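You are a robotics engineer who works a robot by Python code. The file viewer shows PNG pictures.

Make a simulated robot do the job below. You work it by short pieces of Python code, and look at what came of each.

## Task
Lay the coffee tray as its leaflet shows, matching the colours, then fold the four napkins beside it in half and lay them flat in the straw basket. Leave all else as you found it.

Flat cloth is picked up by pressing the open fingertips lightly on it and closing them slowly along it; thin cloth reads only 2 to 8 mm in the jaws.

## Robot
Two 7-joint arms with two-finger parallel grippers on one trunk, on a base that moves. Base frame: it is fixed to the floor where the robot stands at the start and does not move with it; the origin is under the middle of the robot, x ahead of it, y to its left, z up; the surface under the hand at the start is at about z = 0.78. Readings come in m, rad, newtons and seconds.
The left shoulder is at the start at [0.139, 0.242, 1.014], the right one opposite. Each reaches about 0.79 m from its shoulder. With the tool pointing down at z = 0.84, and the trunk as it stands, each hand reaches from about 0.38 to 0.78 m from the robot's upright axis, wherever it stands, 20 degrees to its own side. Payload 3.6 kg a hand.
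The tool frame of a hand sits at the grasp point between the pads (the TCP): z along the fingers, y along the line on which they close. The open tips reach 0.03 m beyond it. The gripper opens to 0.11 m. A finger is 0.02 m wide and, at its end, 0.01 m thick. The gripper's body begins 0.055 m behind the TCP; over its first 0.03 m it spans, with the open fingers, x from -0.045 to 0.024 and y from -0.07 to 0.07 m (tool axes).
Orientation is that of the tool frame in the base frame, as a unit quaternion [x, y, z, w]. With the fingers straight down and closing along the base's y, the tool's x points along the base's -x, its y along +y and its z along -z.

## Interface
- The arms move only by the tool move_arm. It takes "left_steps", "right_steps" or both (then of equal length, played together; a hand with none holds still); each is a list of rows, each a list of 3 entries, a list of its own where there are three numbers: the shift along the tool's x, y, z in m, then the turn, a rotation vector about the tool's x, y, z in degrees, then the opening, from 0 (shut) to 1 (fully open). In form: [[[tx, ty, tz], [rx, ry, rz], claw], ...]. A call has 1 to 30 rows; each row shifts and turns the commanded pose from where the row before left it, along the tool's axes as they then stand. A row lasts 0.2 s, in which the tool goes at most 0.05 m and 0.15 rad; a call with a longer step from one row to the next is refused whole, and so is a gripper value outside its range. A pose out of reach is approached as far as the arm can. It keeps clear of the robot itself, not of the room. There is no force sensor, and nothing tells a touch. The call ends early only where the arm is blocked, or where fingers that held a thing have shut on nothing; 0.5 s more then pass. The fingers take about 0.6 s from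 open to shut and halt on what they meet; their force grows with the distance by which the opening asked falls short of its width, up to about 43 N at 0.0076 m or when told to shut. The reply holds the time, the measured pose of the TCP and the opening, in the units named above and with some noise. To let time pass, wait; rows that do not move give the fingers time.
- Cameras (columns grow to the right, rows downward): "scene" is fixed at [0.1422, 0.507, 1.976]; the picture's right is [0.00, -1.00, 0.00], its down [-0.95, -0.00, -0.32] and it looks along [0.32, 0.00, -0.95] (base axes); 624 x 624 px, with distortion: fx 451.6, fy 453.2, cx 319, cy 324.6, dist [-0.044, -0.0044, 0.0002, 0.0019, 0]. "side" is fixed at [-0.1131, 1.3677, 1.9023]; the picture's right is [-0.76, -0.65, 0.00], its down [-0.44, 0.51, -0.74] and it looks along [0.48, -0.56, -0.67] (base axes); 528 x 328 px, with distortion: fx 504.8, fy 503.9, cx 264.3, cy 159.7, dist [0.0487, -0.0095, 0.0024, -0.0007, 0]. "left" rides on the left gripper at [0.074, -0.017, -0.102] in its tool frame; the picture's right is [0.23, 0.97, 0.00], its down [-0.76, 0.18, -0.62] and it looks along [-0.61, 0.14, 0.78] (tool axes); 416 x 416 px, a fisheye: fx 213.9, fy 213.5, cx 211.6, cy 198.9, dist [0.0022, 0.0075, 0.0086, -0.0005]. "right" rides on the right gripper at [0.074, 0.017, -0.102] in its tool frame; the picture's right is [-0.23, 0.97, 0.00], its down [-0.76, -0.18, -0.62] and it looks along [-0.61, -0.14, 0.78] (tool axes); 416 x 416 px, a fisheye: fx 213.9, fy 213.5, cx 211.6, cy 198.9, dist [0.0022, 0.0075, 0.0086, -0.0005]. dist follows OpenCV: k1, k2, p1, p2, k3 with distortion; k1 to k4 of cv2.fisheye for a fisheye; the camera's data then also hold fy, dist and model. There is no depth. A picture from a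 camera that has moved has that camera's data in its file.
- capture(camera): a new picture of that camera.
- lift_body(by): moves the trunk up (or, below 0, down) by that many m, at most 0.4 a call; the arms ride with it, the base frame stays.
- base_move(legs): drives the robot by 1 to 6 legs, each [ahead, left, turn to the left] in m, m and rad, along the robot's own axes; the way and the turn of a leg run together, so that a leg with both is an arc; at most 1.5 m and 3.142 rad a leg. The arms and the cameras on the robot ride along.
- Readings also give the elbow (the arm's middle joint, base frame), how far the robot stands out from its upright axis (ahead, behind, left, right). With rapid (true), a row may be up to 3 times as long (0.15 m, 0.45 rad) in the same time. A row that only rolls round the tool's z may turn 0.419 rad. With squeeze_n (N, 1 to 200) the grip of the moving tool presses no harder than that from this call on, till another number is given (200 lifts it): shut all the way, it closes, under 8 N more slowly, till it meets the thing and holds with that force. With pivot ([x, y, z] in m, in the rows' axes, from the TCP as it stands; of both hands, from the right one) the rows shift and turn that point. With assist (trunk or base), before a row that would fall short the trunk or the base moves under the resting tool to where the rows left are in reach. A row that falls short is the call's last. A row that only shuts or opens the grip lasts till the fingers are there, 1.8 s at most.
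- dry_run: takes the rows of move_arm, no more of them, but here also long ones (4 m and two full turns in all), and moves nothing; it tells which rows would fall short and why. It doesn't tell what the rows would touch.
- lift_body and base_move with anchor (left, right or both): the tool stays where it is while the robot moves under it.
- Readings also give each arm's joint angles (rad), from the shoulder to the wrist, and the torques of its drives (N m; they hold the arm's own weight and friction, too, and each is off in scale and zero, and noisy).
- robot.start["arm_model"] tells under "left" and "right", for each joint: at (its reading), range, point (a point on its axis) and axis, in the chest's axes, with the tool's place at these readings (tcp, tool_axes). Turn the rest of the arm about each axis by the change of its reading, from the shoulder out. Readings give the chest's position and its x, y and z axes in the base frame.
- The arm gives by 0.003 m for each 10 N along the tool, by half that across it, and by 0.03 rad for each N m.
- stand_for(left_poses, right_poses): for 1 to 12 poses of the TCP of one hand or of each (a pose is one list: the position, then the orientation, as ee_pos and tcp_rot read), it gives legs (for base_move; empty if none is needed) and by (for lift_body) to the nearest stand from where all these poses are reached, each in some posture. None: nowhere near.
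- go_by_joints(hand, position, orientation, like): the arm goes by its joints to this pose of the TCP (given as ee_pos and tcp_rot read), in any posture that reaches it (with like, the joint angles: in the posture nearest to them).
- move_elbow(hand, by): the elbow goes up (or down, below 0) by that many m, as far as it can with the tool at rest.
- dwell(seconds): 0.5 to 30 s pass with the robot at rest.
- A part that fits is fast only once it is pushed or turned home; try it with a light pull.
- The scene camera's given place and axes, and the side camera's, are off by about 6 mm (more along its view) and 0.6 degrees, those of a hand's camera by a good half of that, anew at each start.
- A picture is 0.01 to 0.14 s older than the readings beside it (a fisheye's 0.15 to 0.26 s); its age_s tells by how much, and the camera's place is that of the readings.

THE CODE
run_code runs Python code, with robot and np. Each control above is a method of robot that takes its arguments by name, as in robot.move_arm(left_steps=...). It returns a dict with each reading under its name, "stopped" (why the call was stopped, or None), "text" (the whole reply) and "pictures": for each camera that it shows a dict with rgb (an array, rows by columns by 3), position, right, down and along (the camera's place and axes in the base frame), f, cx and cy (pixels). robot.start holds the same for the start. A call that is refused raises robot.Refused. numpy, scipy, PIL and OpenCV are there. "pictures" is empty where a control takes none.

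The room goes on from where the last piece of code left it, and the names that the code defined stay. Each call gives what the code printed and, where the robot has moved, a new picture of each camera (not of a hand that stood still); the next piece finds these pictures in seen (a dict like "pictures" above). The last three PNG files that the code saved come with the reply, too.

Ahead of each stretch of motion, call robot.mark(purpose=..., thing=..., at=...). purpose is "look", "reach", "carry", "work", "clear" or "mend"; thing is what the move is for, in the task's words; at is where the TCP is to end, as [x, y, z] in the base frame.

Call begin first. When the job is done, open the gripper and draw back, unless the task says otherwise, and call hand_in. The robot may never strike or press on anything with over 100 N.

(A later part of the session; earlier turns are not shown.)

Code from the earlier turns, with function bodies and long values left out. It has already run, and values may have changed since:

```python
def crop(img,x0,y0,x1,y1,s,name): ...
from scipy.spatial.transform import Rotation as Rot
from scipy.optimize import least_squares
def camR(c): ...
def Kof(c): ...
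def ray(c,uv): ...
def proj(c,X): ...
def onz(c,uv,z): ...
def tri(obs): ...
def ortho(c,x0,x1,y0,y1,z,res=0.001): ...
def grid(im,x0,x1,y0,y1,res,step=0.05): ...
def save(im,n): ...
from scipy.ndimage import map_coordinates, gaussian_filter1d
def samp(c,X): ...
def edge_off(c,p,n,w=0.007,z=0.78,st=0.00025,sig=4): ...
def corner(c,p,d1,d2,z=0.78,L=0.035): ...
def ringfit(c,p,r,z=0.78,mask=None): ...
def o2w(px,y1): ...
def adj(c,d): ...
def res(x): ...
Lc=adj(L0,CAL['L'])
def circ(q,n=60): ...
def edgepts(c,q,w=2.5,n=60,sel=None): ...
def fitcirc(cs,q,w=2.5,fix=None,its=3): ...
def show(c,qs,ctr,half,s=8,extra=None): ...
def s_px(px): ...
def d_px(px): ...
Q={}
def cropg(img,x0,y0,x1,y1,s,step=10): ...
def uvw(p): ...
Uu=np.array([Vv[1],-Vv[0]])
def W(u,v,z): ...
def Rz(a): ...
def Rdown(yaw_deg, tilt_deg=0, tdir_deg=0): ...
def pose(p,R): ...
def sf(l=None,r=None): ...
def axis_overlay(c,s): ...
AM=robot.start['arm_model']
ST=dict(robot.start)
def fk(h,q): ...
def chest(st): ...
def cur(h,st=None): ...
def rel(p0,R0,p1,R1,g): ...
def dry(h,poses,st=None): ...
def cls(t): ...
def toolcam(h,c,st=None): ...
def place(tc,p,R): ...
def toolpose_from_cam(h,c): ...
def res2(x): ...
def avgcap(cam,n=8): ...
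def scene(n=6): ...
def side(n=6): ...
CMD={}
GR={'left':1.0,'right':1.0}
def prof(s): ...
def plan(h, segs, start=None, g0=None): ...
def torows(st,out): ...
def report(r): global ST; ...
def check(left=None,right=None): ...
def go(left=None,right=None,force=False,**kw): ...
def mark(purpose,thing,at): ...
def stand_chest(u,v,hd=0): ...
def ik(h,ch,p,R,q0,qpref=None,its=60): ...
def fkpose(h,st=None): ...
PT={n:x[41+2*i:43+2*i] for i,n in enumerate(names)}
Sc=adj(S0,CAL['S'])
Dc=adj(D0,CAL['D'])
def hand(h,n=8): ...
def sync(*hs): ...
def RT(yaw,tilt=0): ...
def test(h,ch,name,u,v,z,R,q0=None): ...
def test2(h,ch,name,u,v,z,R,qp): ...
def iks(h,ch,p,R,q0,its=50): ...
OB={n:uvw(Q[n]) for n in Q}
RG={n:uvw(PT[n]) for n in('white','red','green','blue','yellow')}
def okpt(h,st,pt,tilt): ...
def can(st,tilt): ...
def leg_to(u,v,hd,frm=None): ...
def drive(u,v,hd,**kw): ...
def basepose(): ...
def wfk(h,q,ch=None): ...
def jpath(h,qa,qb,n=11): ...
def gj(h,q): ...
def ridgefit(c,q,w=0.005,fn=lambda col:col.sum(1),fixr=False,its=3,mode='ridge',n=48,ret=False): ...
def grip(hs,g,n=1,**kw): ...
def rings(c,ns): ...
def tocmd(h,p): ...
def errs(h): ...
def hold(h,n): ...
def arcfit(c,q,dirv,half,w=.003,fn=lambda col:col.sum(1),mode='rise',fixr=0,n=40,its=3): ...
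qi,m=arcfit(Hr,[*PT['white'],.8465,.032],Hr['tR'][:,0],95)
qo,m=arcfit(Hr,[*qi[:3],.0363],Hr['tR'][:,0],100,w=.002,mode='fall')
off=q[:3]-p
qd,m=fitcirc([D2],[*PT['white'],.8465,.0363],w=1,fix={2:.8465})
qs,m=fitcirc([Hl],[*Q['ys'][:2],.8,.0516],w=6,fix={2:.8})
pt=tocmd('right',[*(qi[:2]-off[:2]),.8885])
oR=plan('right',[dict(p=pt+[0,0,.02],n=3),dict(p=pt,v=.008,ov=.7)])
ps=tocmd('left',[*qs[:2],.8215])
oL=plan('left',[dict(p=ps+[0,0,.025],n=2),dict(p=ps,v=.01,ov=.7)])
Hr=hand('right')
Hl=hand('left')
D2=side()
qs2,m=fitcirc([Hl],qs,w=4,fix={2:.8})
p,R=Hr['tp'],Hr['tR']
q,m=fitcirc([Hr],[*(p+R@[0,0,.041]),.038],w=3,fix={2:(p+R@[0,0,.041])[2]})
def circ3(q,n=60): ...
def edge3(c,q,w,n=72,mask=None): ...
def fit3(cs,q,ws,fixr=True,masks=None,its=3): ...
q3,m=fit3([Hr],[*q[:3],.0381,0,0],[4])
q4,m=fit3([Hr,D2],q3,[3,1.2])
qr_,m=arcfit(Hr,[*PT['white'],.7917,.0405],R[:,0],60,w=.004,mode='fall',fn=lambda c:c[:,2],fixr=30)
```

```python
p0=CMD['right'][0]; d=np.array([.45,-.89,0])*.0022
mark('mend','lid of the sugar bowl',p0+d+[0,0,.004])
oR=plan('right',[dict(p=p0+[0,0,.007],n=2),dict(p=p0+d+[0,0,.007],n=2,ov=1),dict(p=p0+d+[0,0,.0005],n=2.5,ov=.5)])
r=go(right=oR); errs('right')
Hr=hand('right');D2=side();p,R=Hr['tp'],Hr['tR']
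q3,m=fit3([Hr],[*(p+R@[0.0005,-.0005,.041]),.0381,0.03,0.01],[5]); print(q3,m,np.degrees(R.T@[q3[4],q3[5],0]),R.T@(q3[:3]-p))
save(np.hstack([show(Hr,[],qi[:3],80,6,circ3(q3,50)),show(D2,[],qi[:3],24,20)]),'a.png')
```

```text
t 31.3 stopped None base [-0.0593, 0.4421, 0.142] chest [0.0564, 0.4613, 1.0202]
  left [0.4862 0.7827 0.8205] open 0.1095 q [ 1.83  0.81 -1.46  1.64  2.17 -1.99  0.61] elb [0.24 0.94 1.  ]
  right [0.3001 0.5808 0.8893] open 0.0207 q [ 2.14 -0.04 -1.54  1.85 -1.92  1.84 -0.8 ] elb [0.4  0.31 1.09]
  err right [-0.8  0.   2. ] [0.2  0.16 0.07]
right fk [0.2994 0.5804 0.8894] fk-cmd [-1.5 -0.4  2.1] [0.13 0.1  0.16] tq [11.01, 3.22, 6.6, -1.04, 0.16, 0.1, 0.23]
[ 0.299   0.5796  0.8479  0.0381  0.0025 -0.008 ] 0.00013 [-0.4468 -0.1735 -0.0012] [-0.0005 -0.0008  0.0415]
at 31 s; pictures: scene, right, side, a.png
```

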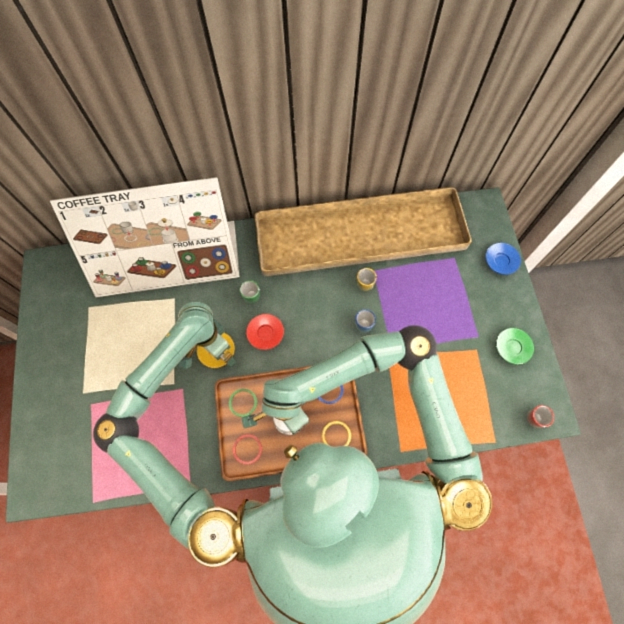

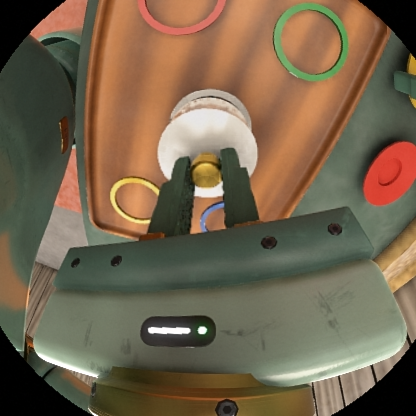

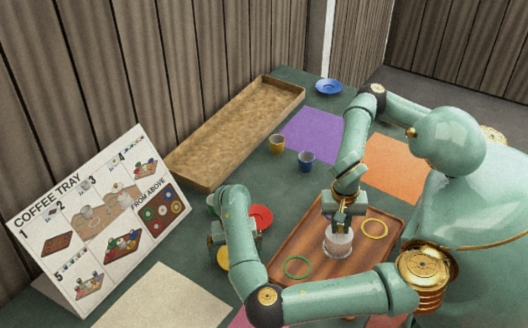

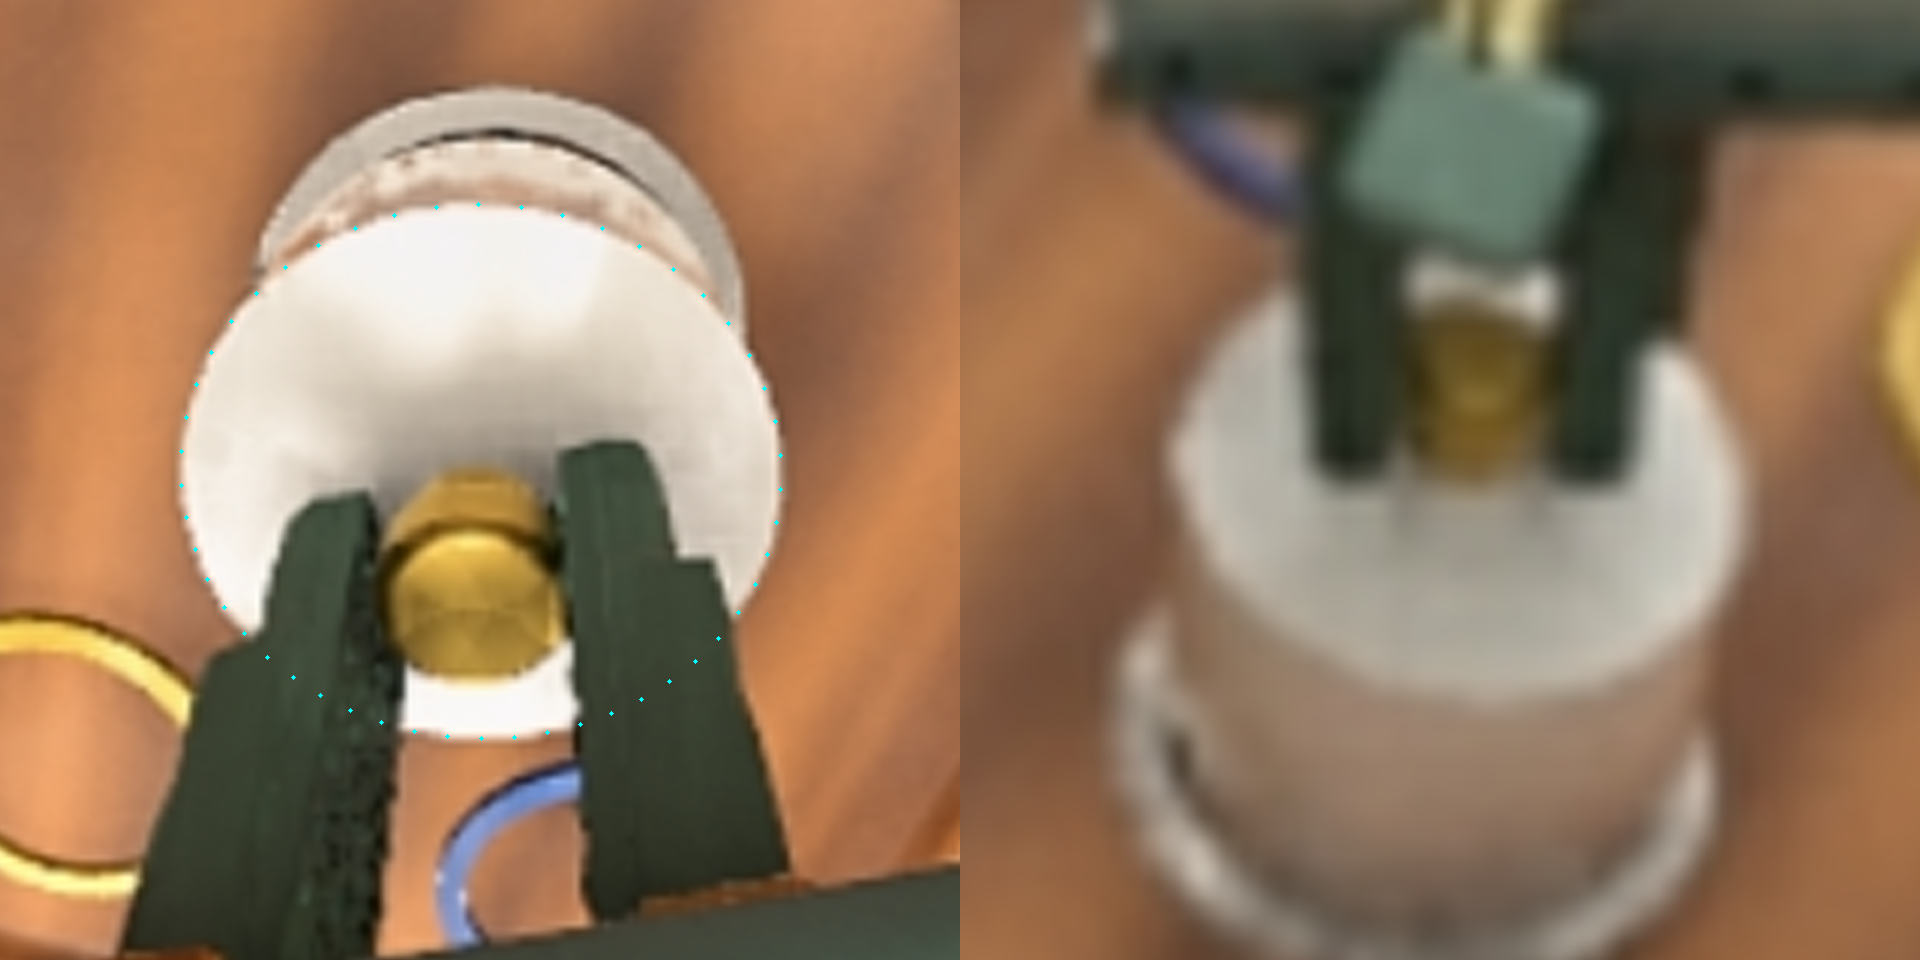

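```python
mark('reach','yellow saucer',CMD['left'][0])
r=robot.move_arm(left_steps=[[[0,0,0],[0,0,0],0.0]],right_steps=[[[0,0,0],[0,0,0],0.045/.11]],squeeze_n=18); GR['left']=0;GR['right']=.045/.11; report(r)
Hl=hand('left');p,R=Hl['tp'],Hl['tR']; errs('left')
q3,m=fit3([Hl],[*qs2[:3],.0517,0,0],[4]); print(q3,m,np.degrees(R.T@[q3[4],q3[5],0]),R.T@(q3[:3]-p))
zpick={'left':p[2]}
```

```text
t 32.2 stopped None base [-0.0593, 0.4421, 0.142] chest [0.0562, 0.4611, 1.0202]
  left [0.4861 0.783  0.8206] open 0.0987 q [ 1.83  0.81 -1.46  1.64  2.17 -1.99  0.61] elb [0.24 0.94 1.  ]
  right [0.3002 0.5798 0.8885] open 0.0446 q [ 2.14 -0.04 -1.54  1.85 -1.92  1.84 -0.79] elb [0.4  0.31 1.09]
left fk [0.4858 0.783  0.8213] fk-cmd [ 0.1  1.1 -0.6] [-0.06  0.11  0.2 ] tq [15.46, -0.07, 7.36, -0.76, -0.14, -0.05, -0.03]
[ 0.4863  0.7831  0.7994  0.0517 -0.0147 -0.0059] 0.0001 [ 0.4079 -0.808   0.0019] [-0.0004  0.0005  0.022 ]
at 32 s; pictures: scene, right, left, side
```

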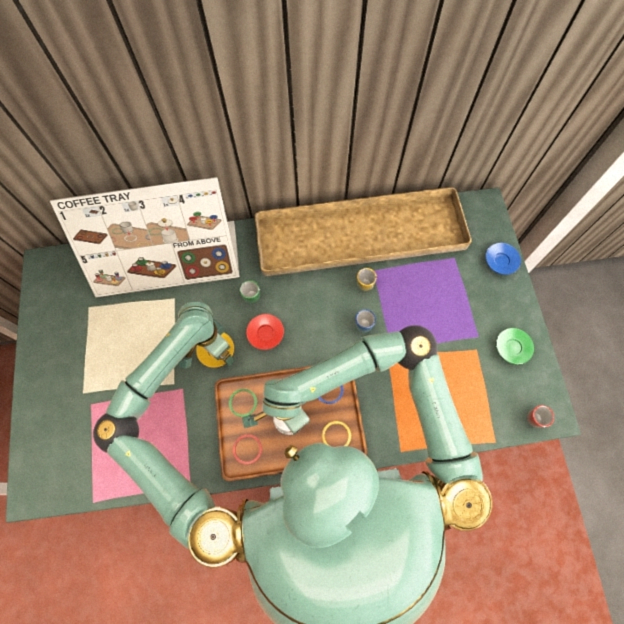

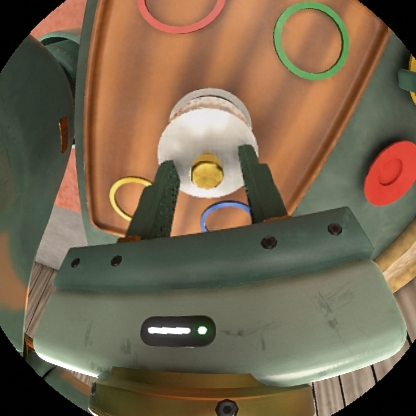

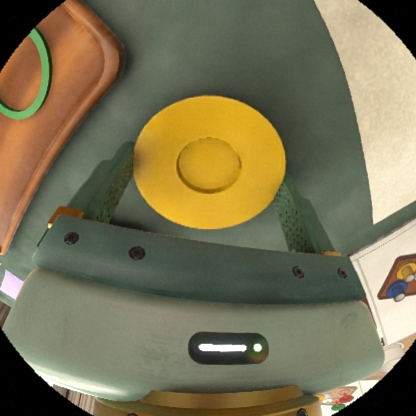

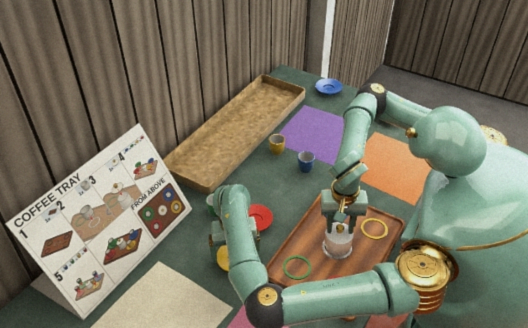

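```python
R45=RT(-45)
p0=CMD['right'][0]; pg=np.array([*(Q['gs'][:2]+[.002,0]),.862])
oR=plan('right',[dict(p=p0+[0,0,.05],v=.035),dict(p=pg+[0,0,.075],R=R45,g=1,ov=.6),dict(p=pg,ov=4.5,n=5)])
p0=CMD['left'][0]; hov=np.array([*(PT['yellow']+[-.001,-.003]),zpick['left']+.0095+.035])-R45[:,0]*.048
oL=plan('left',[dict(p=p0+[0,0,.125],v=.03),dict(p=[*hov[:2],p0[2]+.125],R=R45,v=.04,ov=3),dict(p=hov,v=.025,ov=2)])
def trace(o,step=1):
    for p,R,g in o[::step]: print('  ',np.round(uvw(p),3),round(p[2],3),round(g,2))
def bowlclear(o,rad,below):
    return min([np.linalg.norm(p[:2]-PT['white'])-.038-rad for p,R,g in o if p[2]-below<.885]+[9])
print(len(oL),len(oR),bowlclear(oL,.052,.042),min(np.linalg.norm(a[0]-b[0]) for a,b in zip(oL,oR)))
mark('carry','yellow saucer',[*PT['yellow'],.831])
r=go(oL,oR); errs('left'); errs('right')
Hl=hand('left');Hr=hand('right');p,R=Hl['tp'],Hl['tR']
q3,m=fit3([Hl],[*(p+R@[0,0,.022]),.0517,0,0],[4]); print(q3,m,np.degrees(R.T@[q3[4],q3[5],0]),R.T@(q3[:3]-p))
rr=rings(Hl,['yellow'])
qg,m=fitcirc([Hr],Q['gs'],w=6,fix={2:.8}); print(qg,m,Hr['tR'].T@(qg[:3]-Hr['tp']))
save(np.hstack([show(Hl,[rr['yellow']],rr['yellow'][:3],100,4,circ3(q3)),show(Hr,[qg],qg[:3],100,4)]),'a.png')
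```

```text
20 22 0.06457591432987408 0.26713362331538426
t 37.0 stopped None base [-0.0593, 0.4421, 0.14] chest [0.0569, 0.4609, 1.0191]
  left [0.2948 0.4275 0.8653] open 0.0984 q [ 2.23 -0.02 -1.65  1.99  2.32 -1.63  1.68] elb [0.34 0.71 1.11]
  right [ 0.4943 -0.0337  0.8619] open 0.1088 q [ 2.34  1.48 -1.92  1.57 -2.21  2.03 -2.95] elb [ 0.21 -0.07  1.03]
  err left [ 2.5 -0.7 -0.5] [-0.22  0.07  0.3 ]
  err right [ 0.6 -0.8 -0.1] [0.14 0.07 0.19]
left fk [0.294  0.4274 0.8657] fk-cmd [ 1.7 -0.9 -0.1] [-0.16  0.07  0.28] tq [12.97, 2.24, 7.51, -2.21, 0.05, 0.01, 0.0]
right fk [ 0.4933 -0.0345  0.8621] fk-cmd [-0.4 -1.6  0.1] [0.18 0.06 0.04] tq [8.01, -4.45, 7.43, 0.08, 0.09, 0.0, 0.29]
[ 0.2947  0.4273  0.8439  0.0517 -0.0101 -0.0043] 0.0001 [ 0.3213 -0.5406  0.0014] [-0.0006  0.0005  0.0218]
yellow [-1.6 -0.4] 0.0338 0.00021
[ 0.4938 -0.0342  0.8     0.0521] 9.149592440133719e-05 [-0.0004  0.0005  0.0621]
at 37 s; pictures: scene, right, left, side, a.png
```

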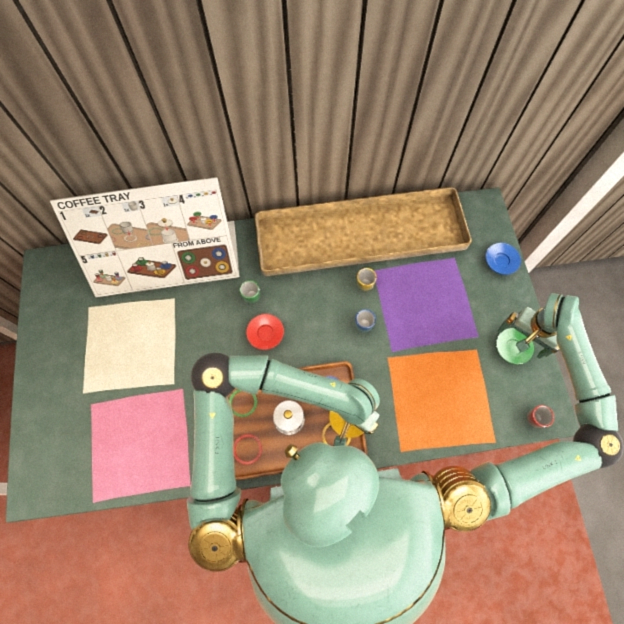

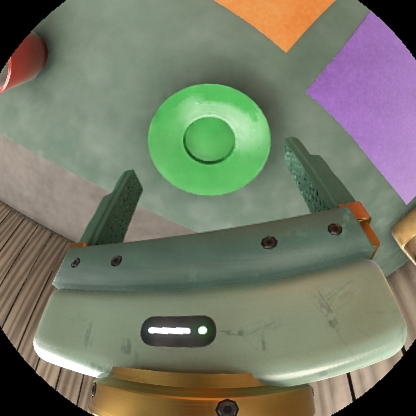

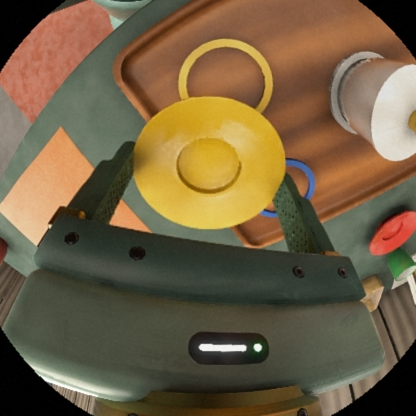

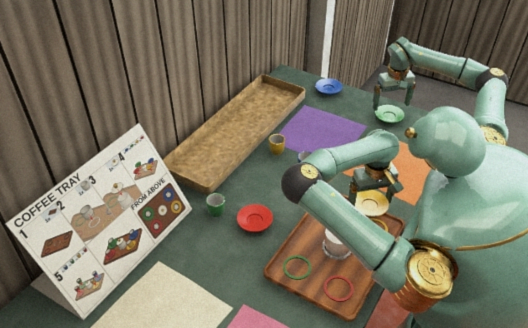

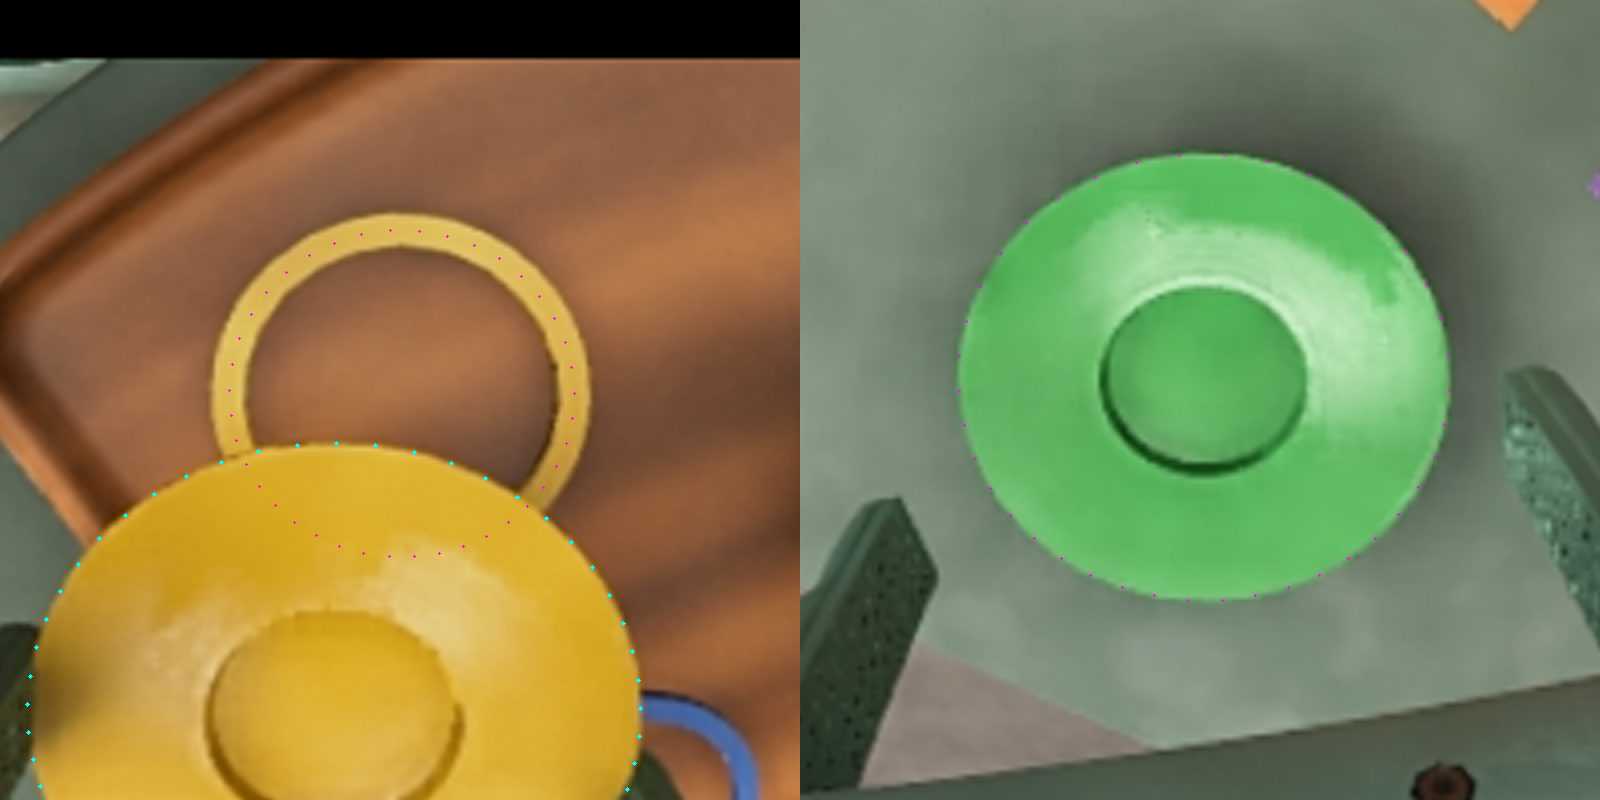

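```python
def saucer(H,q0,w=5):
    q,m=fitcirc([H],q0,w=w,fix={2:q0[2]}); q,m=fitcirc([H],q,w=2,fix={3:.0517}); print('saucer',q,round(m,5),'in tool',H['tR'].T@(q[:3]-H['tp'])); return q
qg=saucer(Hr,qg)
off=q3[:3]-p
pt=tocmd('left',[*(rr['yellow'][:2]-off[:2]),zpick['left']+.0095-.002])
oL=plan('left',[dict(p=pt+[0,0,.014],n=4),dict(p=pt,v=.006,ov=.6)])
ps=tocmd('right',[*qg[:2],qg[2]+.0215])
oR=plan('right',[dict(p=ps,v=.009)])
print(len(oL),len(oR))
r=go(oL,oR); errs('left'); errs('right')
Hl=hand('left');Hr=hand('right');p,R=Hl['tp'],Hl['tR']
q3,m=fit3([Hl],[*(p+R@[0,0,.022]),.0517,0,0],[4]); print(q3,m,np.degrees(R.T@[q3[4],q3[5],0]),R.T@(q3[:3]-p),q3[:2]-rr['yellow'][:2],'rise',p[2]-zpick['left'])
qg=saucer(Hr,qg)
```

```text
saucer [ 0.4934 -0.0337  0.8014  0.0517] 9e-05 in tool [0.0002 0.0006 0.0607]
7 7
Traceback (most recent call last):
  File "code37", line 11, in <module>
    r=go(oL,oR); errs('left'); errs('right')
  File "code13", line 66, in go
    if 'fall short' in t and not force: raise Exception(t)
                                        ^^^^^^^^^^^^^^^^^^
Exception: left hand would fall short: row 3, 4, 5, 6 (row 3: the arm would meet the robot's body; short by 0.02 m and 0.0 rad; the last pose is in reach with the trunk moved by 0.1 m; with assist the robot looks for a place from which the rows are in reach)
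at 37 s; pictures: scene, side
```

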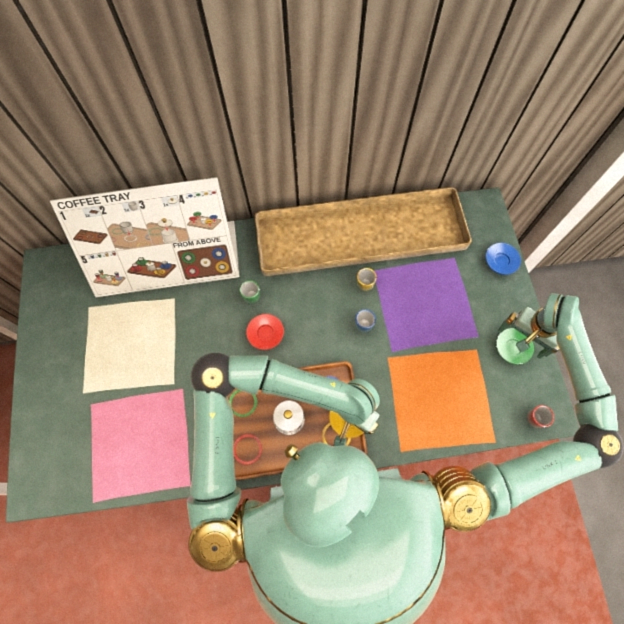

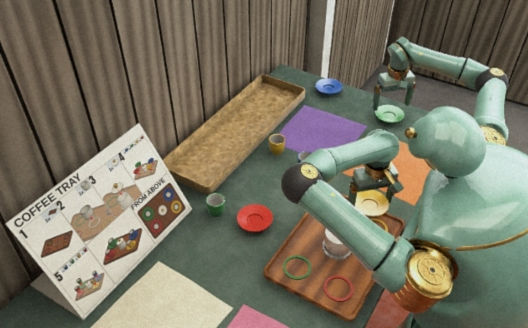

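```python
offt=R.T@off
for psi in(-55,-65,-75,-90,-105,-120,-135,-20,0):
    Rn=RT(psi); pt=tocmd('left',[*(rr['yellow'][:2]-(Rn@offt)[:2]),zpick['left']+.0095-.002])
    oL=plan('left',[dict(p=pt+[0,0,.014],R=Rn,n=4),dict(p=pt,v=.006,ov=.6)]); print(psi,check(left=oL)[:160])
print(check(right=oR))
```

```text
-55 left hand would fall short: row 3, 4, 5, 6 (row 3: the arm would meet the robot's body; short by 0.015 m and 0.052 rad; the last pose is in reach with the trunk
-65 left hand would fall short: row 5, 6 (row 5: the arm would meet the robot's body; short by 0.005 m and 0.0 rad; the last pose is in reach with the trunk moved b
-75 every row is in reach
-90 every row is in reach
-105 every row is in reach
-120 every row is in reach
-135 every row is in reach
-20 left hand would fall short: row 3, 4, 5, 6, 7 (row 3: the arm would meet the robot's body; short by 0.015 m and 0.122 rad; the last pose is in reach with the tr
0 left hand would fall short: row 4, 5, 6, 7, 9, 10 (row 4: the arm would meet the robot's body; short by 0.007 m and 0.105 rad; the last pose is in reach with th
every row is in reach
at 37 s; pictures: scene, side
```

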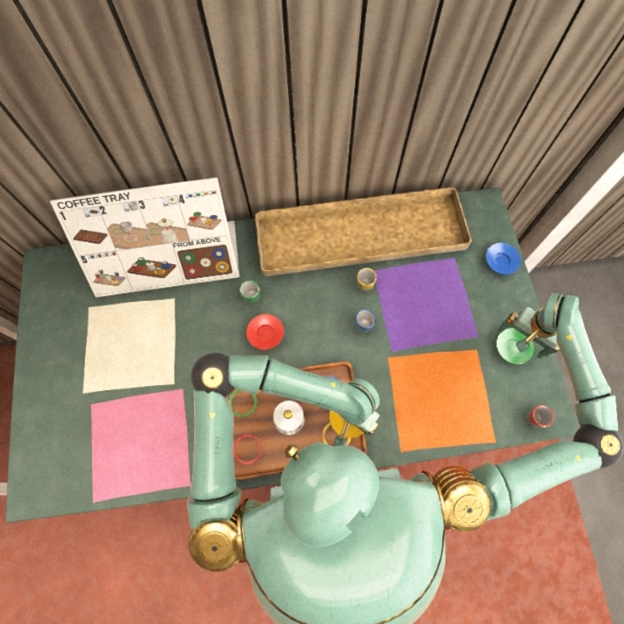

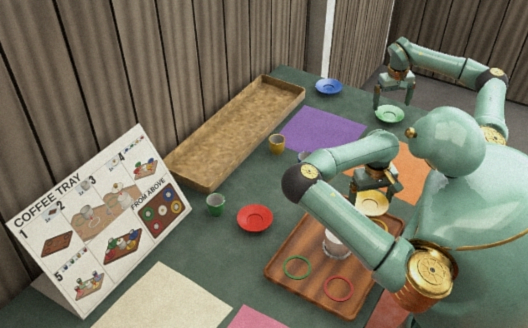

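```python
def edge_u(c,v,z,u0,w=.008):
    p=W(u0,v,z); o,g=edge_off(c,p[:2],Uu,w=w,z=z); return u0+o
for z in(.795,.80,.805):
    print(z,[np.round(np.median([edge_u(c,v,z,.506,.006) for v in np.linspace(.37,.5,14)]),4) for c in(Sc,Dc,Lc)])
save(np.vstack([grid(ortho(c,.36,.5,.36,.6,.797,.0003),.36,.5,.36,.6,.0003,.02) for c in(Sc,Lc)]),'a.png')
```

```text
0.795 [np.float64(0.5088), np.float64(0.5092), np.float64(0.5065)]
0.8 [np.float64(0.5075), np.float64(0.5076), np.float64(0.5059)]
0.805 [np.float64(0.5064), np.float64(0.5058), np.float64(0.5022)]
at 37 s; pictures: a.png
```

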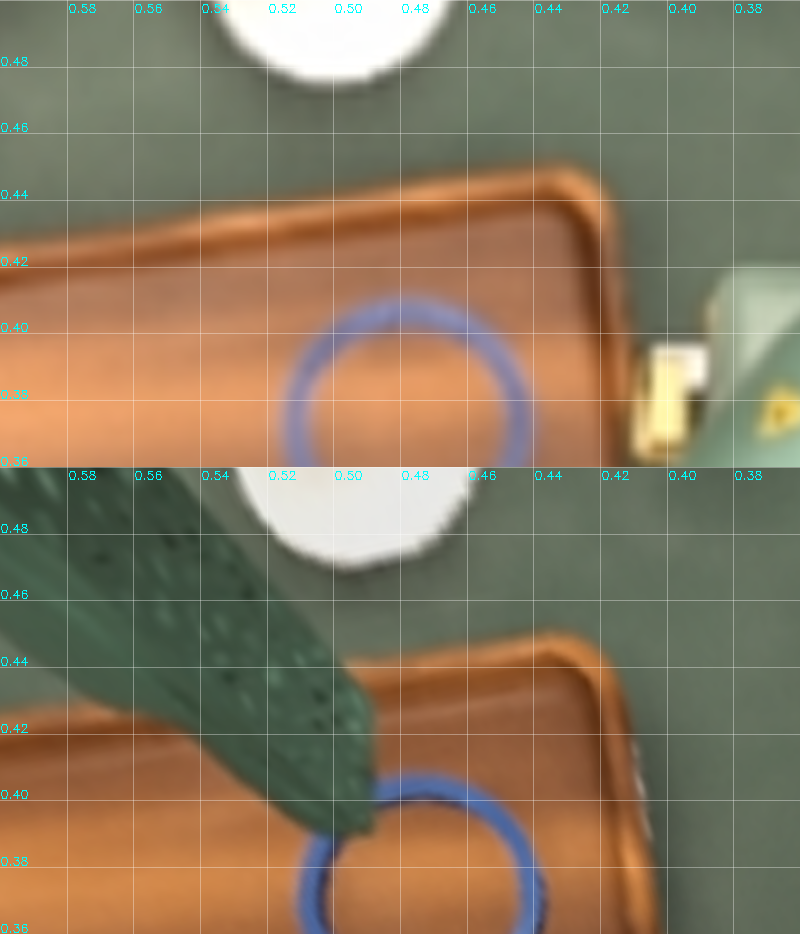

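```python
Rn=RT(-128); pt=tocmd('left',[*(rr['yellow'][:2]-(Rn@offt)[:2]),zpick['left']+.0095-.002])
oL=plan('left',[dict(R=Rn,w=.147),dict(p=pt+[0,0,.014],n=10,ov=10),dict(p=pt,v=.006,ov=.6)])
oR=plan('right',[dict(p=ps,v=.008)])
print(len(oL),len(oR))
r=go(oL,oR); errs('left'); errs('right')
Hl=hand('left');Hr=hand('right');p,R=Hl['tp'],Hl['tR']
q3,m=fit3([Hl],[*(p+R@[0,0,.022]),.0517,0,0],[4]); print(q3,m,np.degrees(R.T@[q3[4],q3[5],0]),R.T@(q3[:3]-p),q3[:2]-rr['yellow'][:2],'rise',p[2]-zpick['left'])
qg=saucer(Hr,qg)
```

```text
17 7
t 40.7 stopped None base [-0.0593, 0.4421, 0.14] chest [0.0564, 0.4607, 1.0207]
  left [0.254  0.4602 0.8306] open 0.0984 q [ 1.87  0.05 -1.52  2.21  2.22 -1.99  0.59] elb [0.35 0.73 1.  ]
  right [ 0.4938 -0.0326  0.8232] open 0.1088 q [ 2.25  1.48 -1.94  1.59 -2.13  1.86 -2.86] elb [ 0.21 -0.07  1.02]
  err left [ 2.6 -0.9  1.6] [-0.37  0.18  0.49]
  err right [-0.1 -0.5  0.4] [ 0.22 -0.07  0.19]
left fk [0.2539 0.46   0.8308] fk-cmd [ 2.5 -1.1  1.8] [-0.27  0.17  0.47] tq [10.87, -0.78, 5.55, 0.12, 0.36, 0.32, -0.02]
right fk [ 0.494  -0.0324  0.8242] fk-cmd [ 0.1 -0.3  1.4] [ 0.15 -0.1   0.24] tq [7.16, -4.29, 6.98, -0.4, 0.21, -0.07, 0.24]
[ 0.2539  0.4592  0.809   0.0517 -0.0109  0.0102] 9e-05 [ 0.2039 -0.8325 -0.0009] [-0.0006  0.0004  0.0218] [ 0.0007 -0.0003] rise 0.009480760920876685
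saucer [ 0.4942 -0.0333  0.8038  0.0517] 0.0001 in tool [-0.0007 -0.0006  0.0204]
at 41 s; pictures: scene, right, left, side
```

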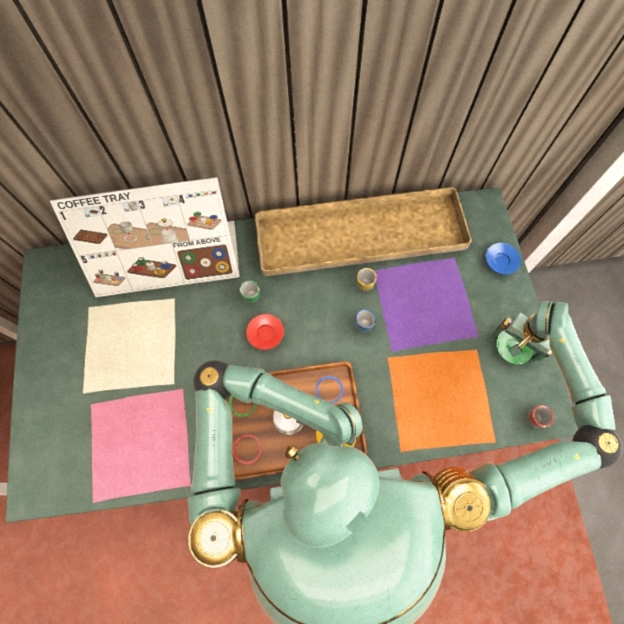

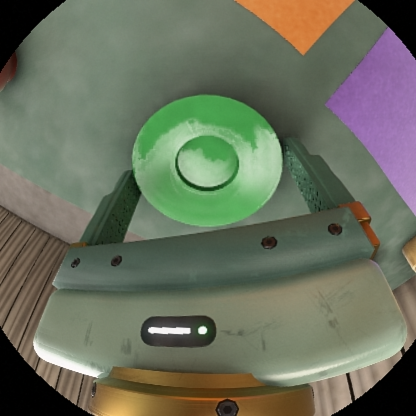

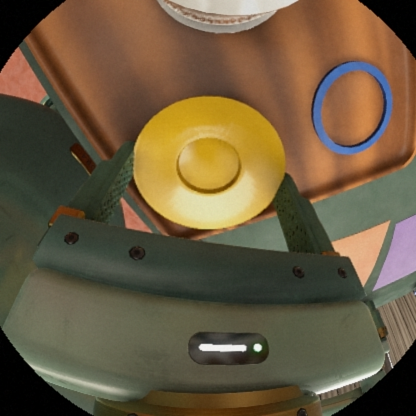

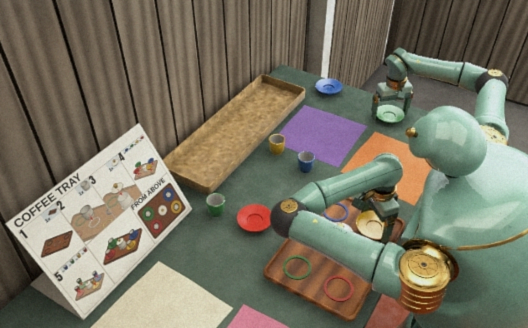

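```python
def simq(h,o,q0=None,ch=None,start=None,Wt=None,sub=2,kp=0,qp=None):
    q=np.array(ST[h+'_joint angles'] if q0 is None else q0,float); cp,cR=ch or chest(ST); rg=np.array(AM[h]['range']); Qs=[q.copy()]; E=[]
    Wt=np.ones(7) if Wt is None else np.array(Wt,float)
    for p,R,g in o:
        pt=cR.T@(p-cp); Rt=cR.T@R
        for i in range(6):
            pp,RR,pts,ax=fk(h,q); e=np.r_[pt-pp,.2*Rot.from_matrix(Rt@RR.T).as_rotvec()]
            J=np.vstack([np.cross(ax,pp-pts).T,.2*ax.T]); Ji=(Wt[:,None]*J.T)@np.linalg.inv((J*Wt)@J.T+1e-5*np.eye(6)); dq=Ji@e*(.5 if i<2 else 1)
            if kp and i<3: dq+=(np.eye(7)-Ji@J)@(qp-q)*kp
            q=np.clip(q+dq,rg[:,0],rg[:,1])
        Qs.append(q.copy()); E.append(np.linalg.norm(e))
    return np.array(Qs),max(E)
def mk(h,qa,segs):
    p,R,_=wfk(h,np.array(qa)); return plan(h,segs(p,R),start=(p,R),g0=1)
qa=[2.14,-0.04,-1.54,1.85,-1.92,1.84,-0.79]
o=mk('right',qa,lambda p,R:[dict(p=p+[0,0,.05],v=.035),dict(p=pg+[0,0,.075],R=R45,ov=.6),dict(p=pg,ov=4.5,n=5)])
Qs,e=simq('right',o,qa); print(Qs[-1],'real [2.34 1.48 -1.92 1.57 -2.21 2.03 -2.95]')
qa=[0.88,1.976,-0.11,2.433,2.775,-1.937,1.365]; Rb0=RT(-8,11)
o=mk('left',qa,lambda p,R:[dict(p=np.array([.5987,.8281,.8919]),R=Rb0)])
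Qs,e=simq('left',o,qa); print(Qs,e,'real [-0.89 2.56 1.14 1.12 2.33 -1.56 0.79]')
qa=[2.23,-0.02,-1.65,1.99,2.32,-1.63,1.68]
o=mk('left',qa,lambda p,R:[dict(R=Rn,w=.147),dict(p=pt,n=10,ov=10)])
Qs,e=simq('left',o,qa); print(Qs[-1],'real [1.87 0.05 -1.52 2.21 2.22 -1.99 0.59]')
```

```text
[ 2.4182  1.4719 -2.0085  1.5787 -2.1889  2.0086 -2.928 ] real [2.34 1.48 -1.92 1.57 -2.21 2.03 -2.95]
[[ 0.88    1.976  -0.11    2.433   2.775  -1.937   1.365 ]
 [ 0.8584  1.9705 -0.0929  2.4281  2.7678 -1.9344  1.367 ]
 [ 0.7173  1.9469  0.0185  2.396   2.7227 -1.9124  1.3701]
 [ 0.4287  1.9615  0.2299  2.3212  2.6275 -1.821   1.3231]
 [ 0.156   2.0423  0.3981  2.212   2.5315 -1.6776  1.2258]
 [-0.0469  2.1352  0.5064  2.0862  2.4707 -1.5584  1.133 ]
 [-0.2108  2.227   0.5868  1.9454  2.4382 -1.4703  1.0466]
 [-0.3527  2.3173  0.6526  1.7884  2.4275 -1.4089  0.9611]
 [-0.4826  2.4082  0.7107  1.612   2.4349 -1.3713  0.8725]
 [-0.6059  2.502   0.7645  1.4123  2.4582 -1.3574  0.7789]
 [-0.7075  2.5656  0.8139  1.2287  2.4829 -1.3689  0.7019]
 [-0.7683  2.5656  0.865   1.131   2.4789 -1.395   0.6754]
 [-0.7898  2.5656  0.9007  1.1133  2.4607 -1.4149  0.6828]] 0.02419527704687941 real [-0.89 2.56 1.14 1.12 2.33 -1.56 0.79]
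[ 1.8793  0.0465 -1.534   2.2168  2.2169 -1.9774  0.5887] real [1.87 0.05 -1.52 2.21 2.22 -1.99 0.59]
at 41 s; pictures: none, as the robot has not moved
```

```python
_go=go
def screen(h,o,q0=None,ch=None,quiet=False):
    Qs,e=simq(h,o,q0,ch); rg=np.array(AM[h]['range']); mg=np.minimum(Qs-rg[:,0],rg[:,1]-Qs)[1:].min(0); st=abs(np.diff(Qs,axis=0)).max()
    if not quiet: print('  screen',h,'end',np.round(Qs[-1],2),'margin %.2f j%d'%(mg.min(),mg.argmin()+1),'step %.2f'%st,'err %.4f'%e)
    return mg.min()>.025 and st<.4 and e<.001,Qs
def go(left=None,right=None,force=False,**kw):
    for h,o in(('left',left),('right',right)):
        if o and not screen(h,o)[0] and not force: raise Exception('screen '+h)
    return _go(left,right,force,**kw)
mark('reach','green saucer',CMD['right'][0])
r=robot.move_arm(right_steps=[[[0,0,0],[0,0,0],0.0]],left_steps=[[[0,0,0],[0,0,0],1.0]],squeeze_n=18); GR['right']=0;GR['left']=1; report(r)
Hr=hand('right');p,R=Hr['tp'],Hr['tR']; errs('right'); zpick['right']=p[2]
q3,m=fit3([Hr],[*qg[:3],.0517,0,0],[4]); print(q3,m,np.degrees(R.T@[q3[4],q3[5],0]),R.T@(q3[:3]-p))
# whole-sequence test of the second stand
def seqtest(h,q0,ch,tg):
    q=np.array(q0)
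    for name,(u,v),z,Rr in tg:
        p,R,_=wfk(h,q,ch); p1=W(u,v,z)
        o=plan(h,[dict(p=[*p[:2],.94]),dict(p=[*p1[:2],.94],R=Rr,ov=2),dict(p=p1,ov=2)],start=(p,R),g0=1); print(name,end='')
        ok,Qs=screen(h,o,q,ch); q=Qs[-1]
for st in((.01,.30,30),(.02,.29,33)):
    ch2=stand_chest(*st); print(st)
    Ra=RT(-135)
    seqtest('right',[2.2,.6,-1.7,1.9,-1.9,1.8,-1.2],ch2,[('green',RG['green'],.83,Ra),('bs',OB['bs'],.82,Ra),('blue',RG['blue'],.83,Ra),('bc',OB['bc'],.835,Ra),('blue',RG['blue'],.85,Ra),('yc',OB['yc'],.835,Ra),('yellow',RG['yellow'],.85,Ra),
      ('gc',OB['gc'],.835,Rdown(-135,22,45)),('green',RG['green'],.85,Rdown(-135,22,45)),('rc',OB['rc'],.835,Ra),('red',RG['red'],.85,Ra)])
    seqtest('left',[1.9,.2,-1.5,1.3,2.2,-2,-.6],ch2,[('red',RG['red'],.83,RT(-128))])
```

```text
t 41.7 stopped None base [-0.0593, 0.4421, 0.142] chest [0.0566, 0.4607, 1.0206]
  left [0.2537 0.4601 0.8291] open 0.1095 q [ 1.87  0.05 -1.52  2.21  2.22 -1.99  0.59] elb [0.35 0.73 1.  ]
  right [ 0.4933 -0.0331  0.8229] open 0.0982 q [ 2.24  1.48 -1.94  1.58 -2.13  1.87 -2.86] elb [ 0.21 -0.07  1.02]
right fk [ 0.4927 -0.0334  0.8231] fk-cmd [-1.2 -1.3  0.2] [0.25 0.22 0.13] tq [7.9, -4.24, 7.55, -0.34, 0.16, 0.1, 0.2]
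[ 0.4929 -0.0341  0.8024  0.0517 -0.0059 -0.0082] 0.00015 [-0.0051 -0.5775 -0.0007] [-0.0007 -0.0005  0.0207]
(0.01, 0.3, 30)
green  screen right end [ 1.97 -0.09 -1.63  1.23 -2.08  1.85  0.47] margin 0.30 j2 step 0.14 err 0.0000
bs  screen right end [ 2.09  1.42 -1.84  0.73 -2.07  1.85 -1.55] margin 0.23 j5 step 0.21 err 0.0000
blue  screen right end [ 2.12  0.61 -1.77  2.22 -1.99  1.68  0.81] margin 0.16 j5 step 0.25 err 0.0000
bc  screen right end [ 2.24  1.07 -1.94  1.97 -1.99  1.73  0.07] margin 0.30 j4 step 0.17 err 0.0000
blue  screen right end [ 2.16  0.61 -1.75  2.22 -1.94  1.71  0.79] margin 0.30 j4 step 0.17 err 0.0000
yc  screen right end [ 2.2   0.96 -1.98  1.44 -1.91  1.72 -0.35] margin 0.31 j4 step 0.17 err 0.0000
yellow  screen right end [ 2.18  0.33 -1.67  2.42 -1.91  1.65  1.3 ] margin 0.10 j4 step 0.18 err 0.0000
gc  screen right end [ 1.97  0.14 -1.77  0.71 -1.88  1.33 -0.04] margin 0.11 j4 step 0.25 err 0.0000
green  screen right end [ 2.16 -0.   -1.79  1.6  -2.15  1.49  0.96] margin 0.40 j2 step 0.21 err 0.0000
rc  screen right end [ 2.32  2.57 -1.33  2.51 -2.86  2.85 -2.16] margin 0.00 j2 step 0.59 err 0.1713
red  screen right end [ 2.18 -0.25 -1.75  1.41 -1.77  1.65  0.85] margin 0.00 j4 step 0.61 err 0.0886
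red  screen left end [ 1.82  0.74 -1.45  2.23  2.24 -2.04 -0.59] margin 0.28 j5 step 0.22 err 0.0000
(0.02, 0.29, 33)
green  screen right end [ 1.96 -0.04 -1.62  1.29 -2.1   1.86  0.53] margin 0.35 j2 step 0.15 err 0.0000
bs  screen right end [ 2.13  1.57 -1.81  0.87 -2.17  1.89 -1.52] margin 0.02 j5 step 0.25 err 0.0000
blue  screen right end [ 2.2   0.63 -1.85  2.27 -1.94  1.6   0.91] margin 0.00 j5 step 0.29 err 0.0021
bc  screen right end [ 2.34  1.13 -2.05  2.04 -1.97  1.7   0.13] margin 0.25 j4 step 0.18 err 0.0000
blue  screen right end [ 2.24  0.64 -1.82  2.26 -1.89  1.63  0.88] margin 0.25 j4 step 0.18 err 0.0000
yc  screen right end [ 2.29  1.04 -2.08  1.53 -1.88  1.68 -0.29] margin 0.26 j4 step 0.17 err 0.0000
yellow  screen right end [ 2.26  0.32 -1.73  2.44 -1.83  1.54  1.4 ] margin 0.07 j4 step 0.19 err 0.0000
gc  screen right end [ 2.02  0.24 -1.86  0.87 -1.84  1.29  0.08] margin 0.09 j4 step 0.22 err 0.0000
green  screen right end [ 2.22  0.02 -1.86  1.64 -2.08  1.44  1.04] margin 0.42 j2 step 0.17 err 0.0000
rc  screen right end [ 2.32  2.57 -1.26  2.51 -2.86  2.86 -2.2 ] margin 0.00 j2 step 0.65 err 0.2074
red  screen right end [ 2.13 -0.21 -1.71  1.44 -1.85  1.71  0.89] margin 0.00 j4 step 0.61 err 0.0907
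red  screen left end [ 1.81  0.71 -1.44  2.21  2.24 -2.06 -0.63] margin 0.29 j5 step 0.22 err 0.0000
at 42 s; pictures: scene, right, left, side
```

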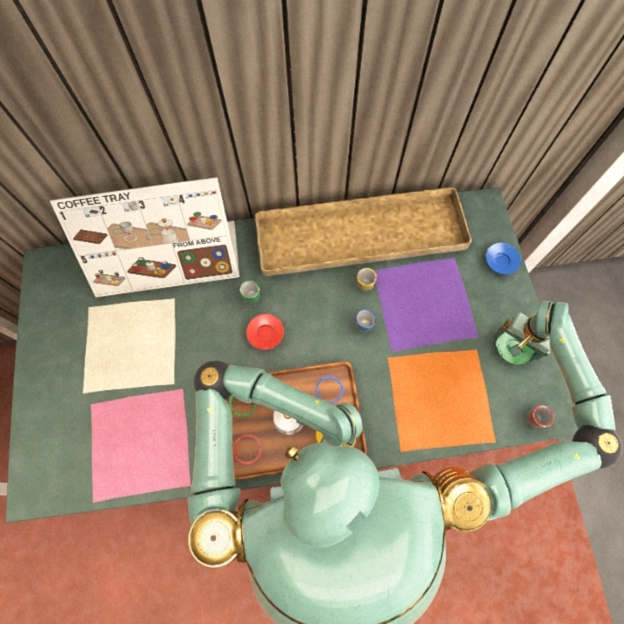

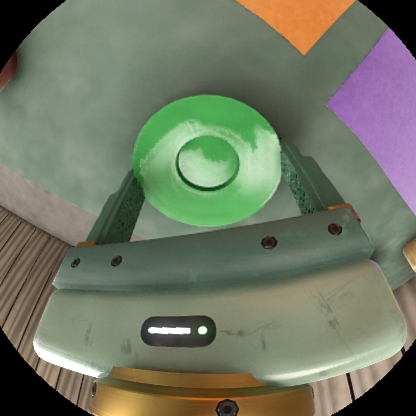

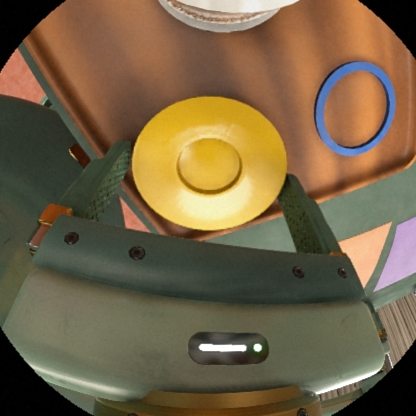

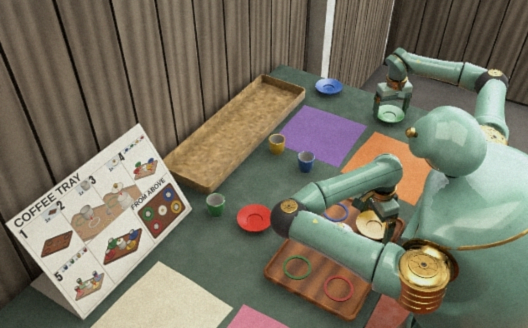

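```python
p0=CMD['left'][0]; prs=np.array([*(Q['rs'][:2]+[.002,-.002]),.862]); RL=RT(-120)
oL=plan('left',[dict(p=p0+[0,0,.025],v=.012),dict(p=p0+[0,0,.10],v=.04,ov=1),dict(p=[*prs[:2],p0[2]+.10],R=RL,ov=1.2),dict(p=prs,ov=3.5,n=4)])
p0=CMD['right'][0]
oR=plan('right',[dict(p=p0+[0,0,.12],v=.025),dict(p=W(.47,.26,p0[2]+.12),R=RT(-100),ov=4.5,v=.04)])
trace(oL); print(len(oL),len(oR))
mark('reach','red saucer',[*prs[:2],.822])
r=go(oL,oR); errs('left'); errs('right')
Hl=hand('left');Hr=hand('right');p,R=Hr['tp'],Hr['tR']
q3,m=fit3([Hr],[*(p+R@[0,0,.021]),.0517,0,0],[4]); print(q3,m,np.degrees(R.T@[q3[4],q3[5],0]),R.T@(q3[:3]-p))
qs=saucer(Hl,Q['rs'],7)
```

```text
[0.316 0.42 ] 0.835 1
   [0.316 0.42 ] 0.847 1
   [0.316 0.42 ] 0.874 1
   [0.316 0.42 ] 0.912 1
   [0.323 0.423] 0.929 1
   [0.348 0.435] 0.929 1
   [0.387 0.454] 0.929 1
   [0.428 0.473] 0.929 1
   [0.468 0.492] 0.929 1
   [0.509 0.511] 0.929 1
   [0.549 0.531] 0.929 1
   [0.589 0.549] 0.916 1
   [0.615 0.562] 0.893 1
   [0.624 0.566] 0.871 1
   [0.624 0.566] 0.862 1
15 16
  screen left end [ 1.74  0.37 -1.18  1.38  2.24 -2.37 -0.25] margin 0.30 j4 step 0.14 err 0.0000
  screen right end [ 2.15  0.82 -1.45  2.08 -2.04  2.17 -0.86] margin 0.03 j7 step 0.25 err 0.0000
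t 45.4 stopped None base [-0.0593, 0.4421, 0.142] chest [0.0568, 0.461, 1.0203]
  left [0.5375 0.6521 0.8606] open 0.1095 q [ 1.75  0.37 -1.19  1.37  2.24 -2.36 -0.26] elb [0.32 0.83 0.98]
  right [0.4268 0.3243 0.9434] open 0.0982 q [ 2.24  0.83 -1.55  2.08 -1.95  2.09 -0.84] elb [0.36 0.05 1.09]
  err left [ 1.7  1.2 -1.4] [-0.13  0.19  0.31]
  err right [-0.5 -1.1  0.6] [0.08 0.08 0.04]
left fk [0.5375 0.6518 0.861 ] fk-cmd [ 1.7  0.9 -1. ] [-0.11  0.31  0.34] tq [18.48, 0.17, 7.21, 1.41, -0.05, 0.02, 0.0]
right fk [0.4266 0.3243 0.9437] fk-cmd [-0.7 -1.1  0.9] [-0.02  0.14  0.14] tq [11.87, -0.28, 6.95, -1.75, 0.2, -0.01, 0.18]
[ 0.4264  0.3231  0.9225  0.0517 -0.0139  0.0114] 0.0002 [ 0.632  -0.8161  0.0017] [-0.0012 -0.0002  0.0212]
saucer [0.5331 0.647  0.7982 0.0517] 0.00012 in tool [-0.0058 -0.002   0.0628]
at 45 s; pictures: scene, right, left, side
```

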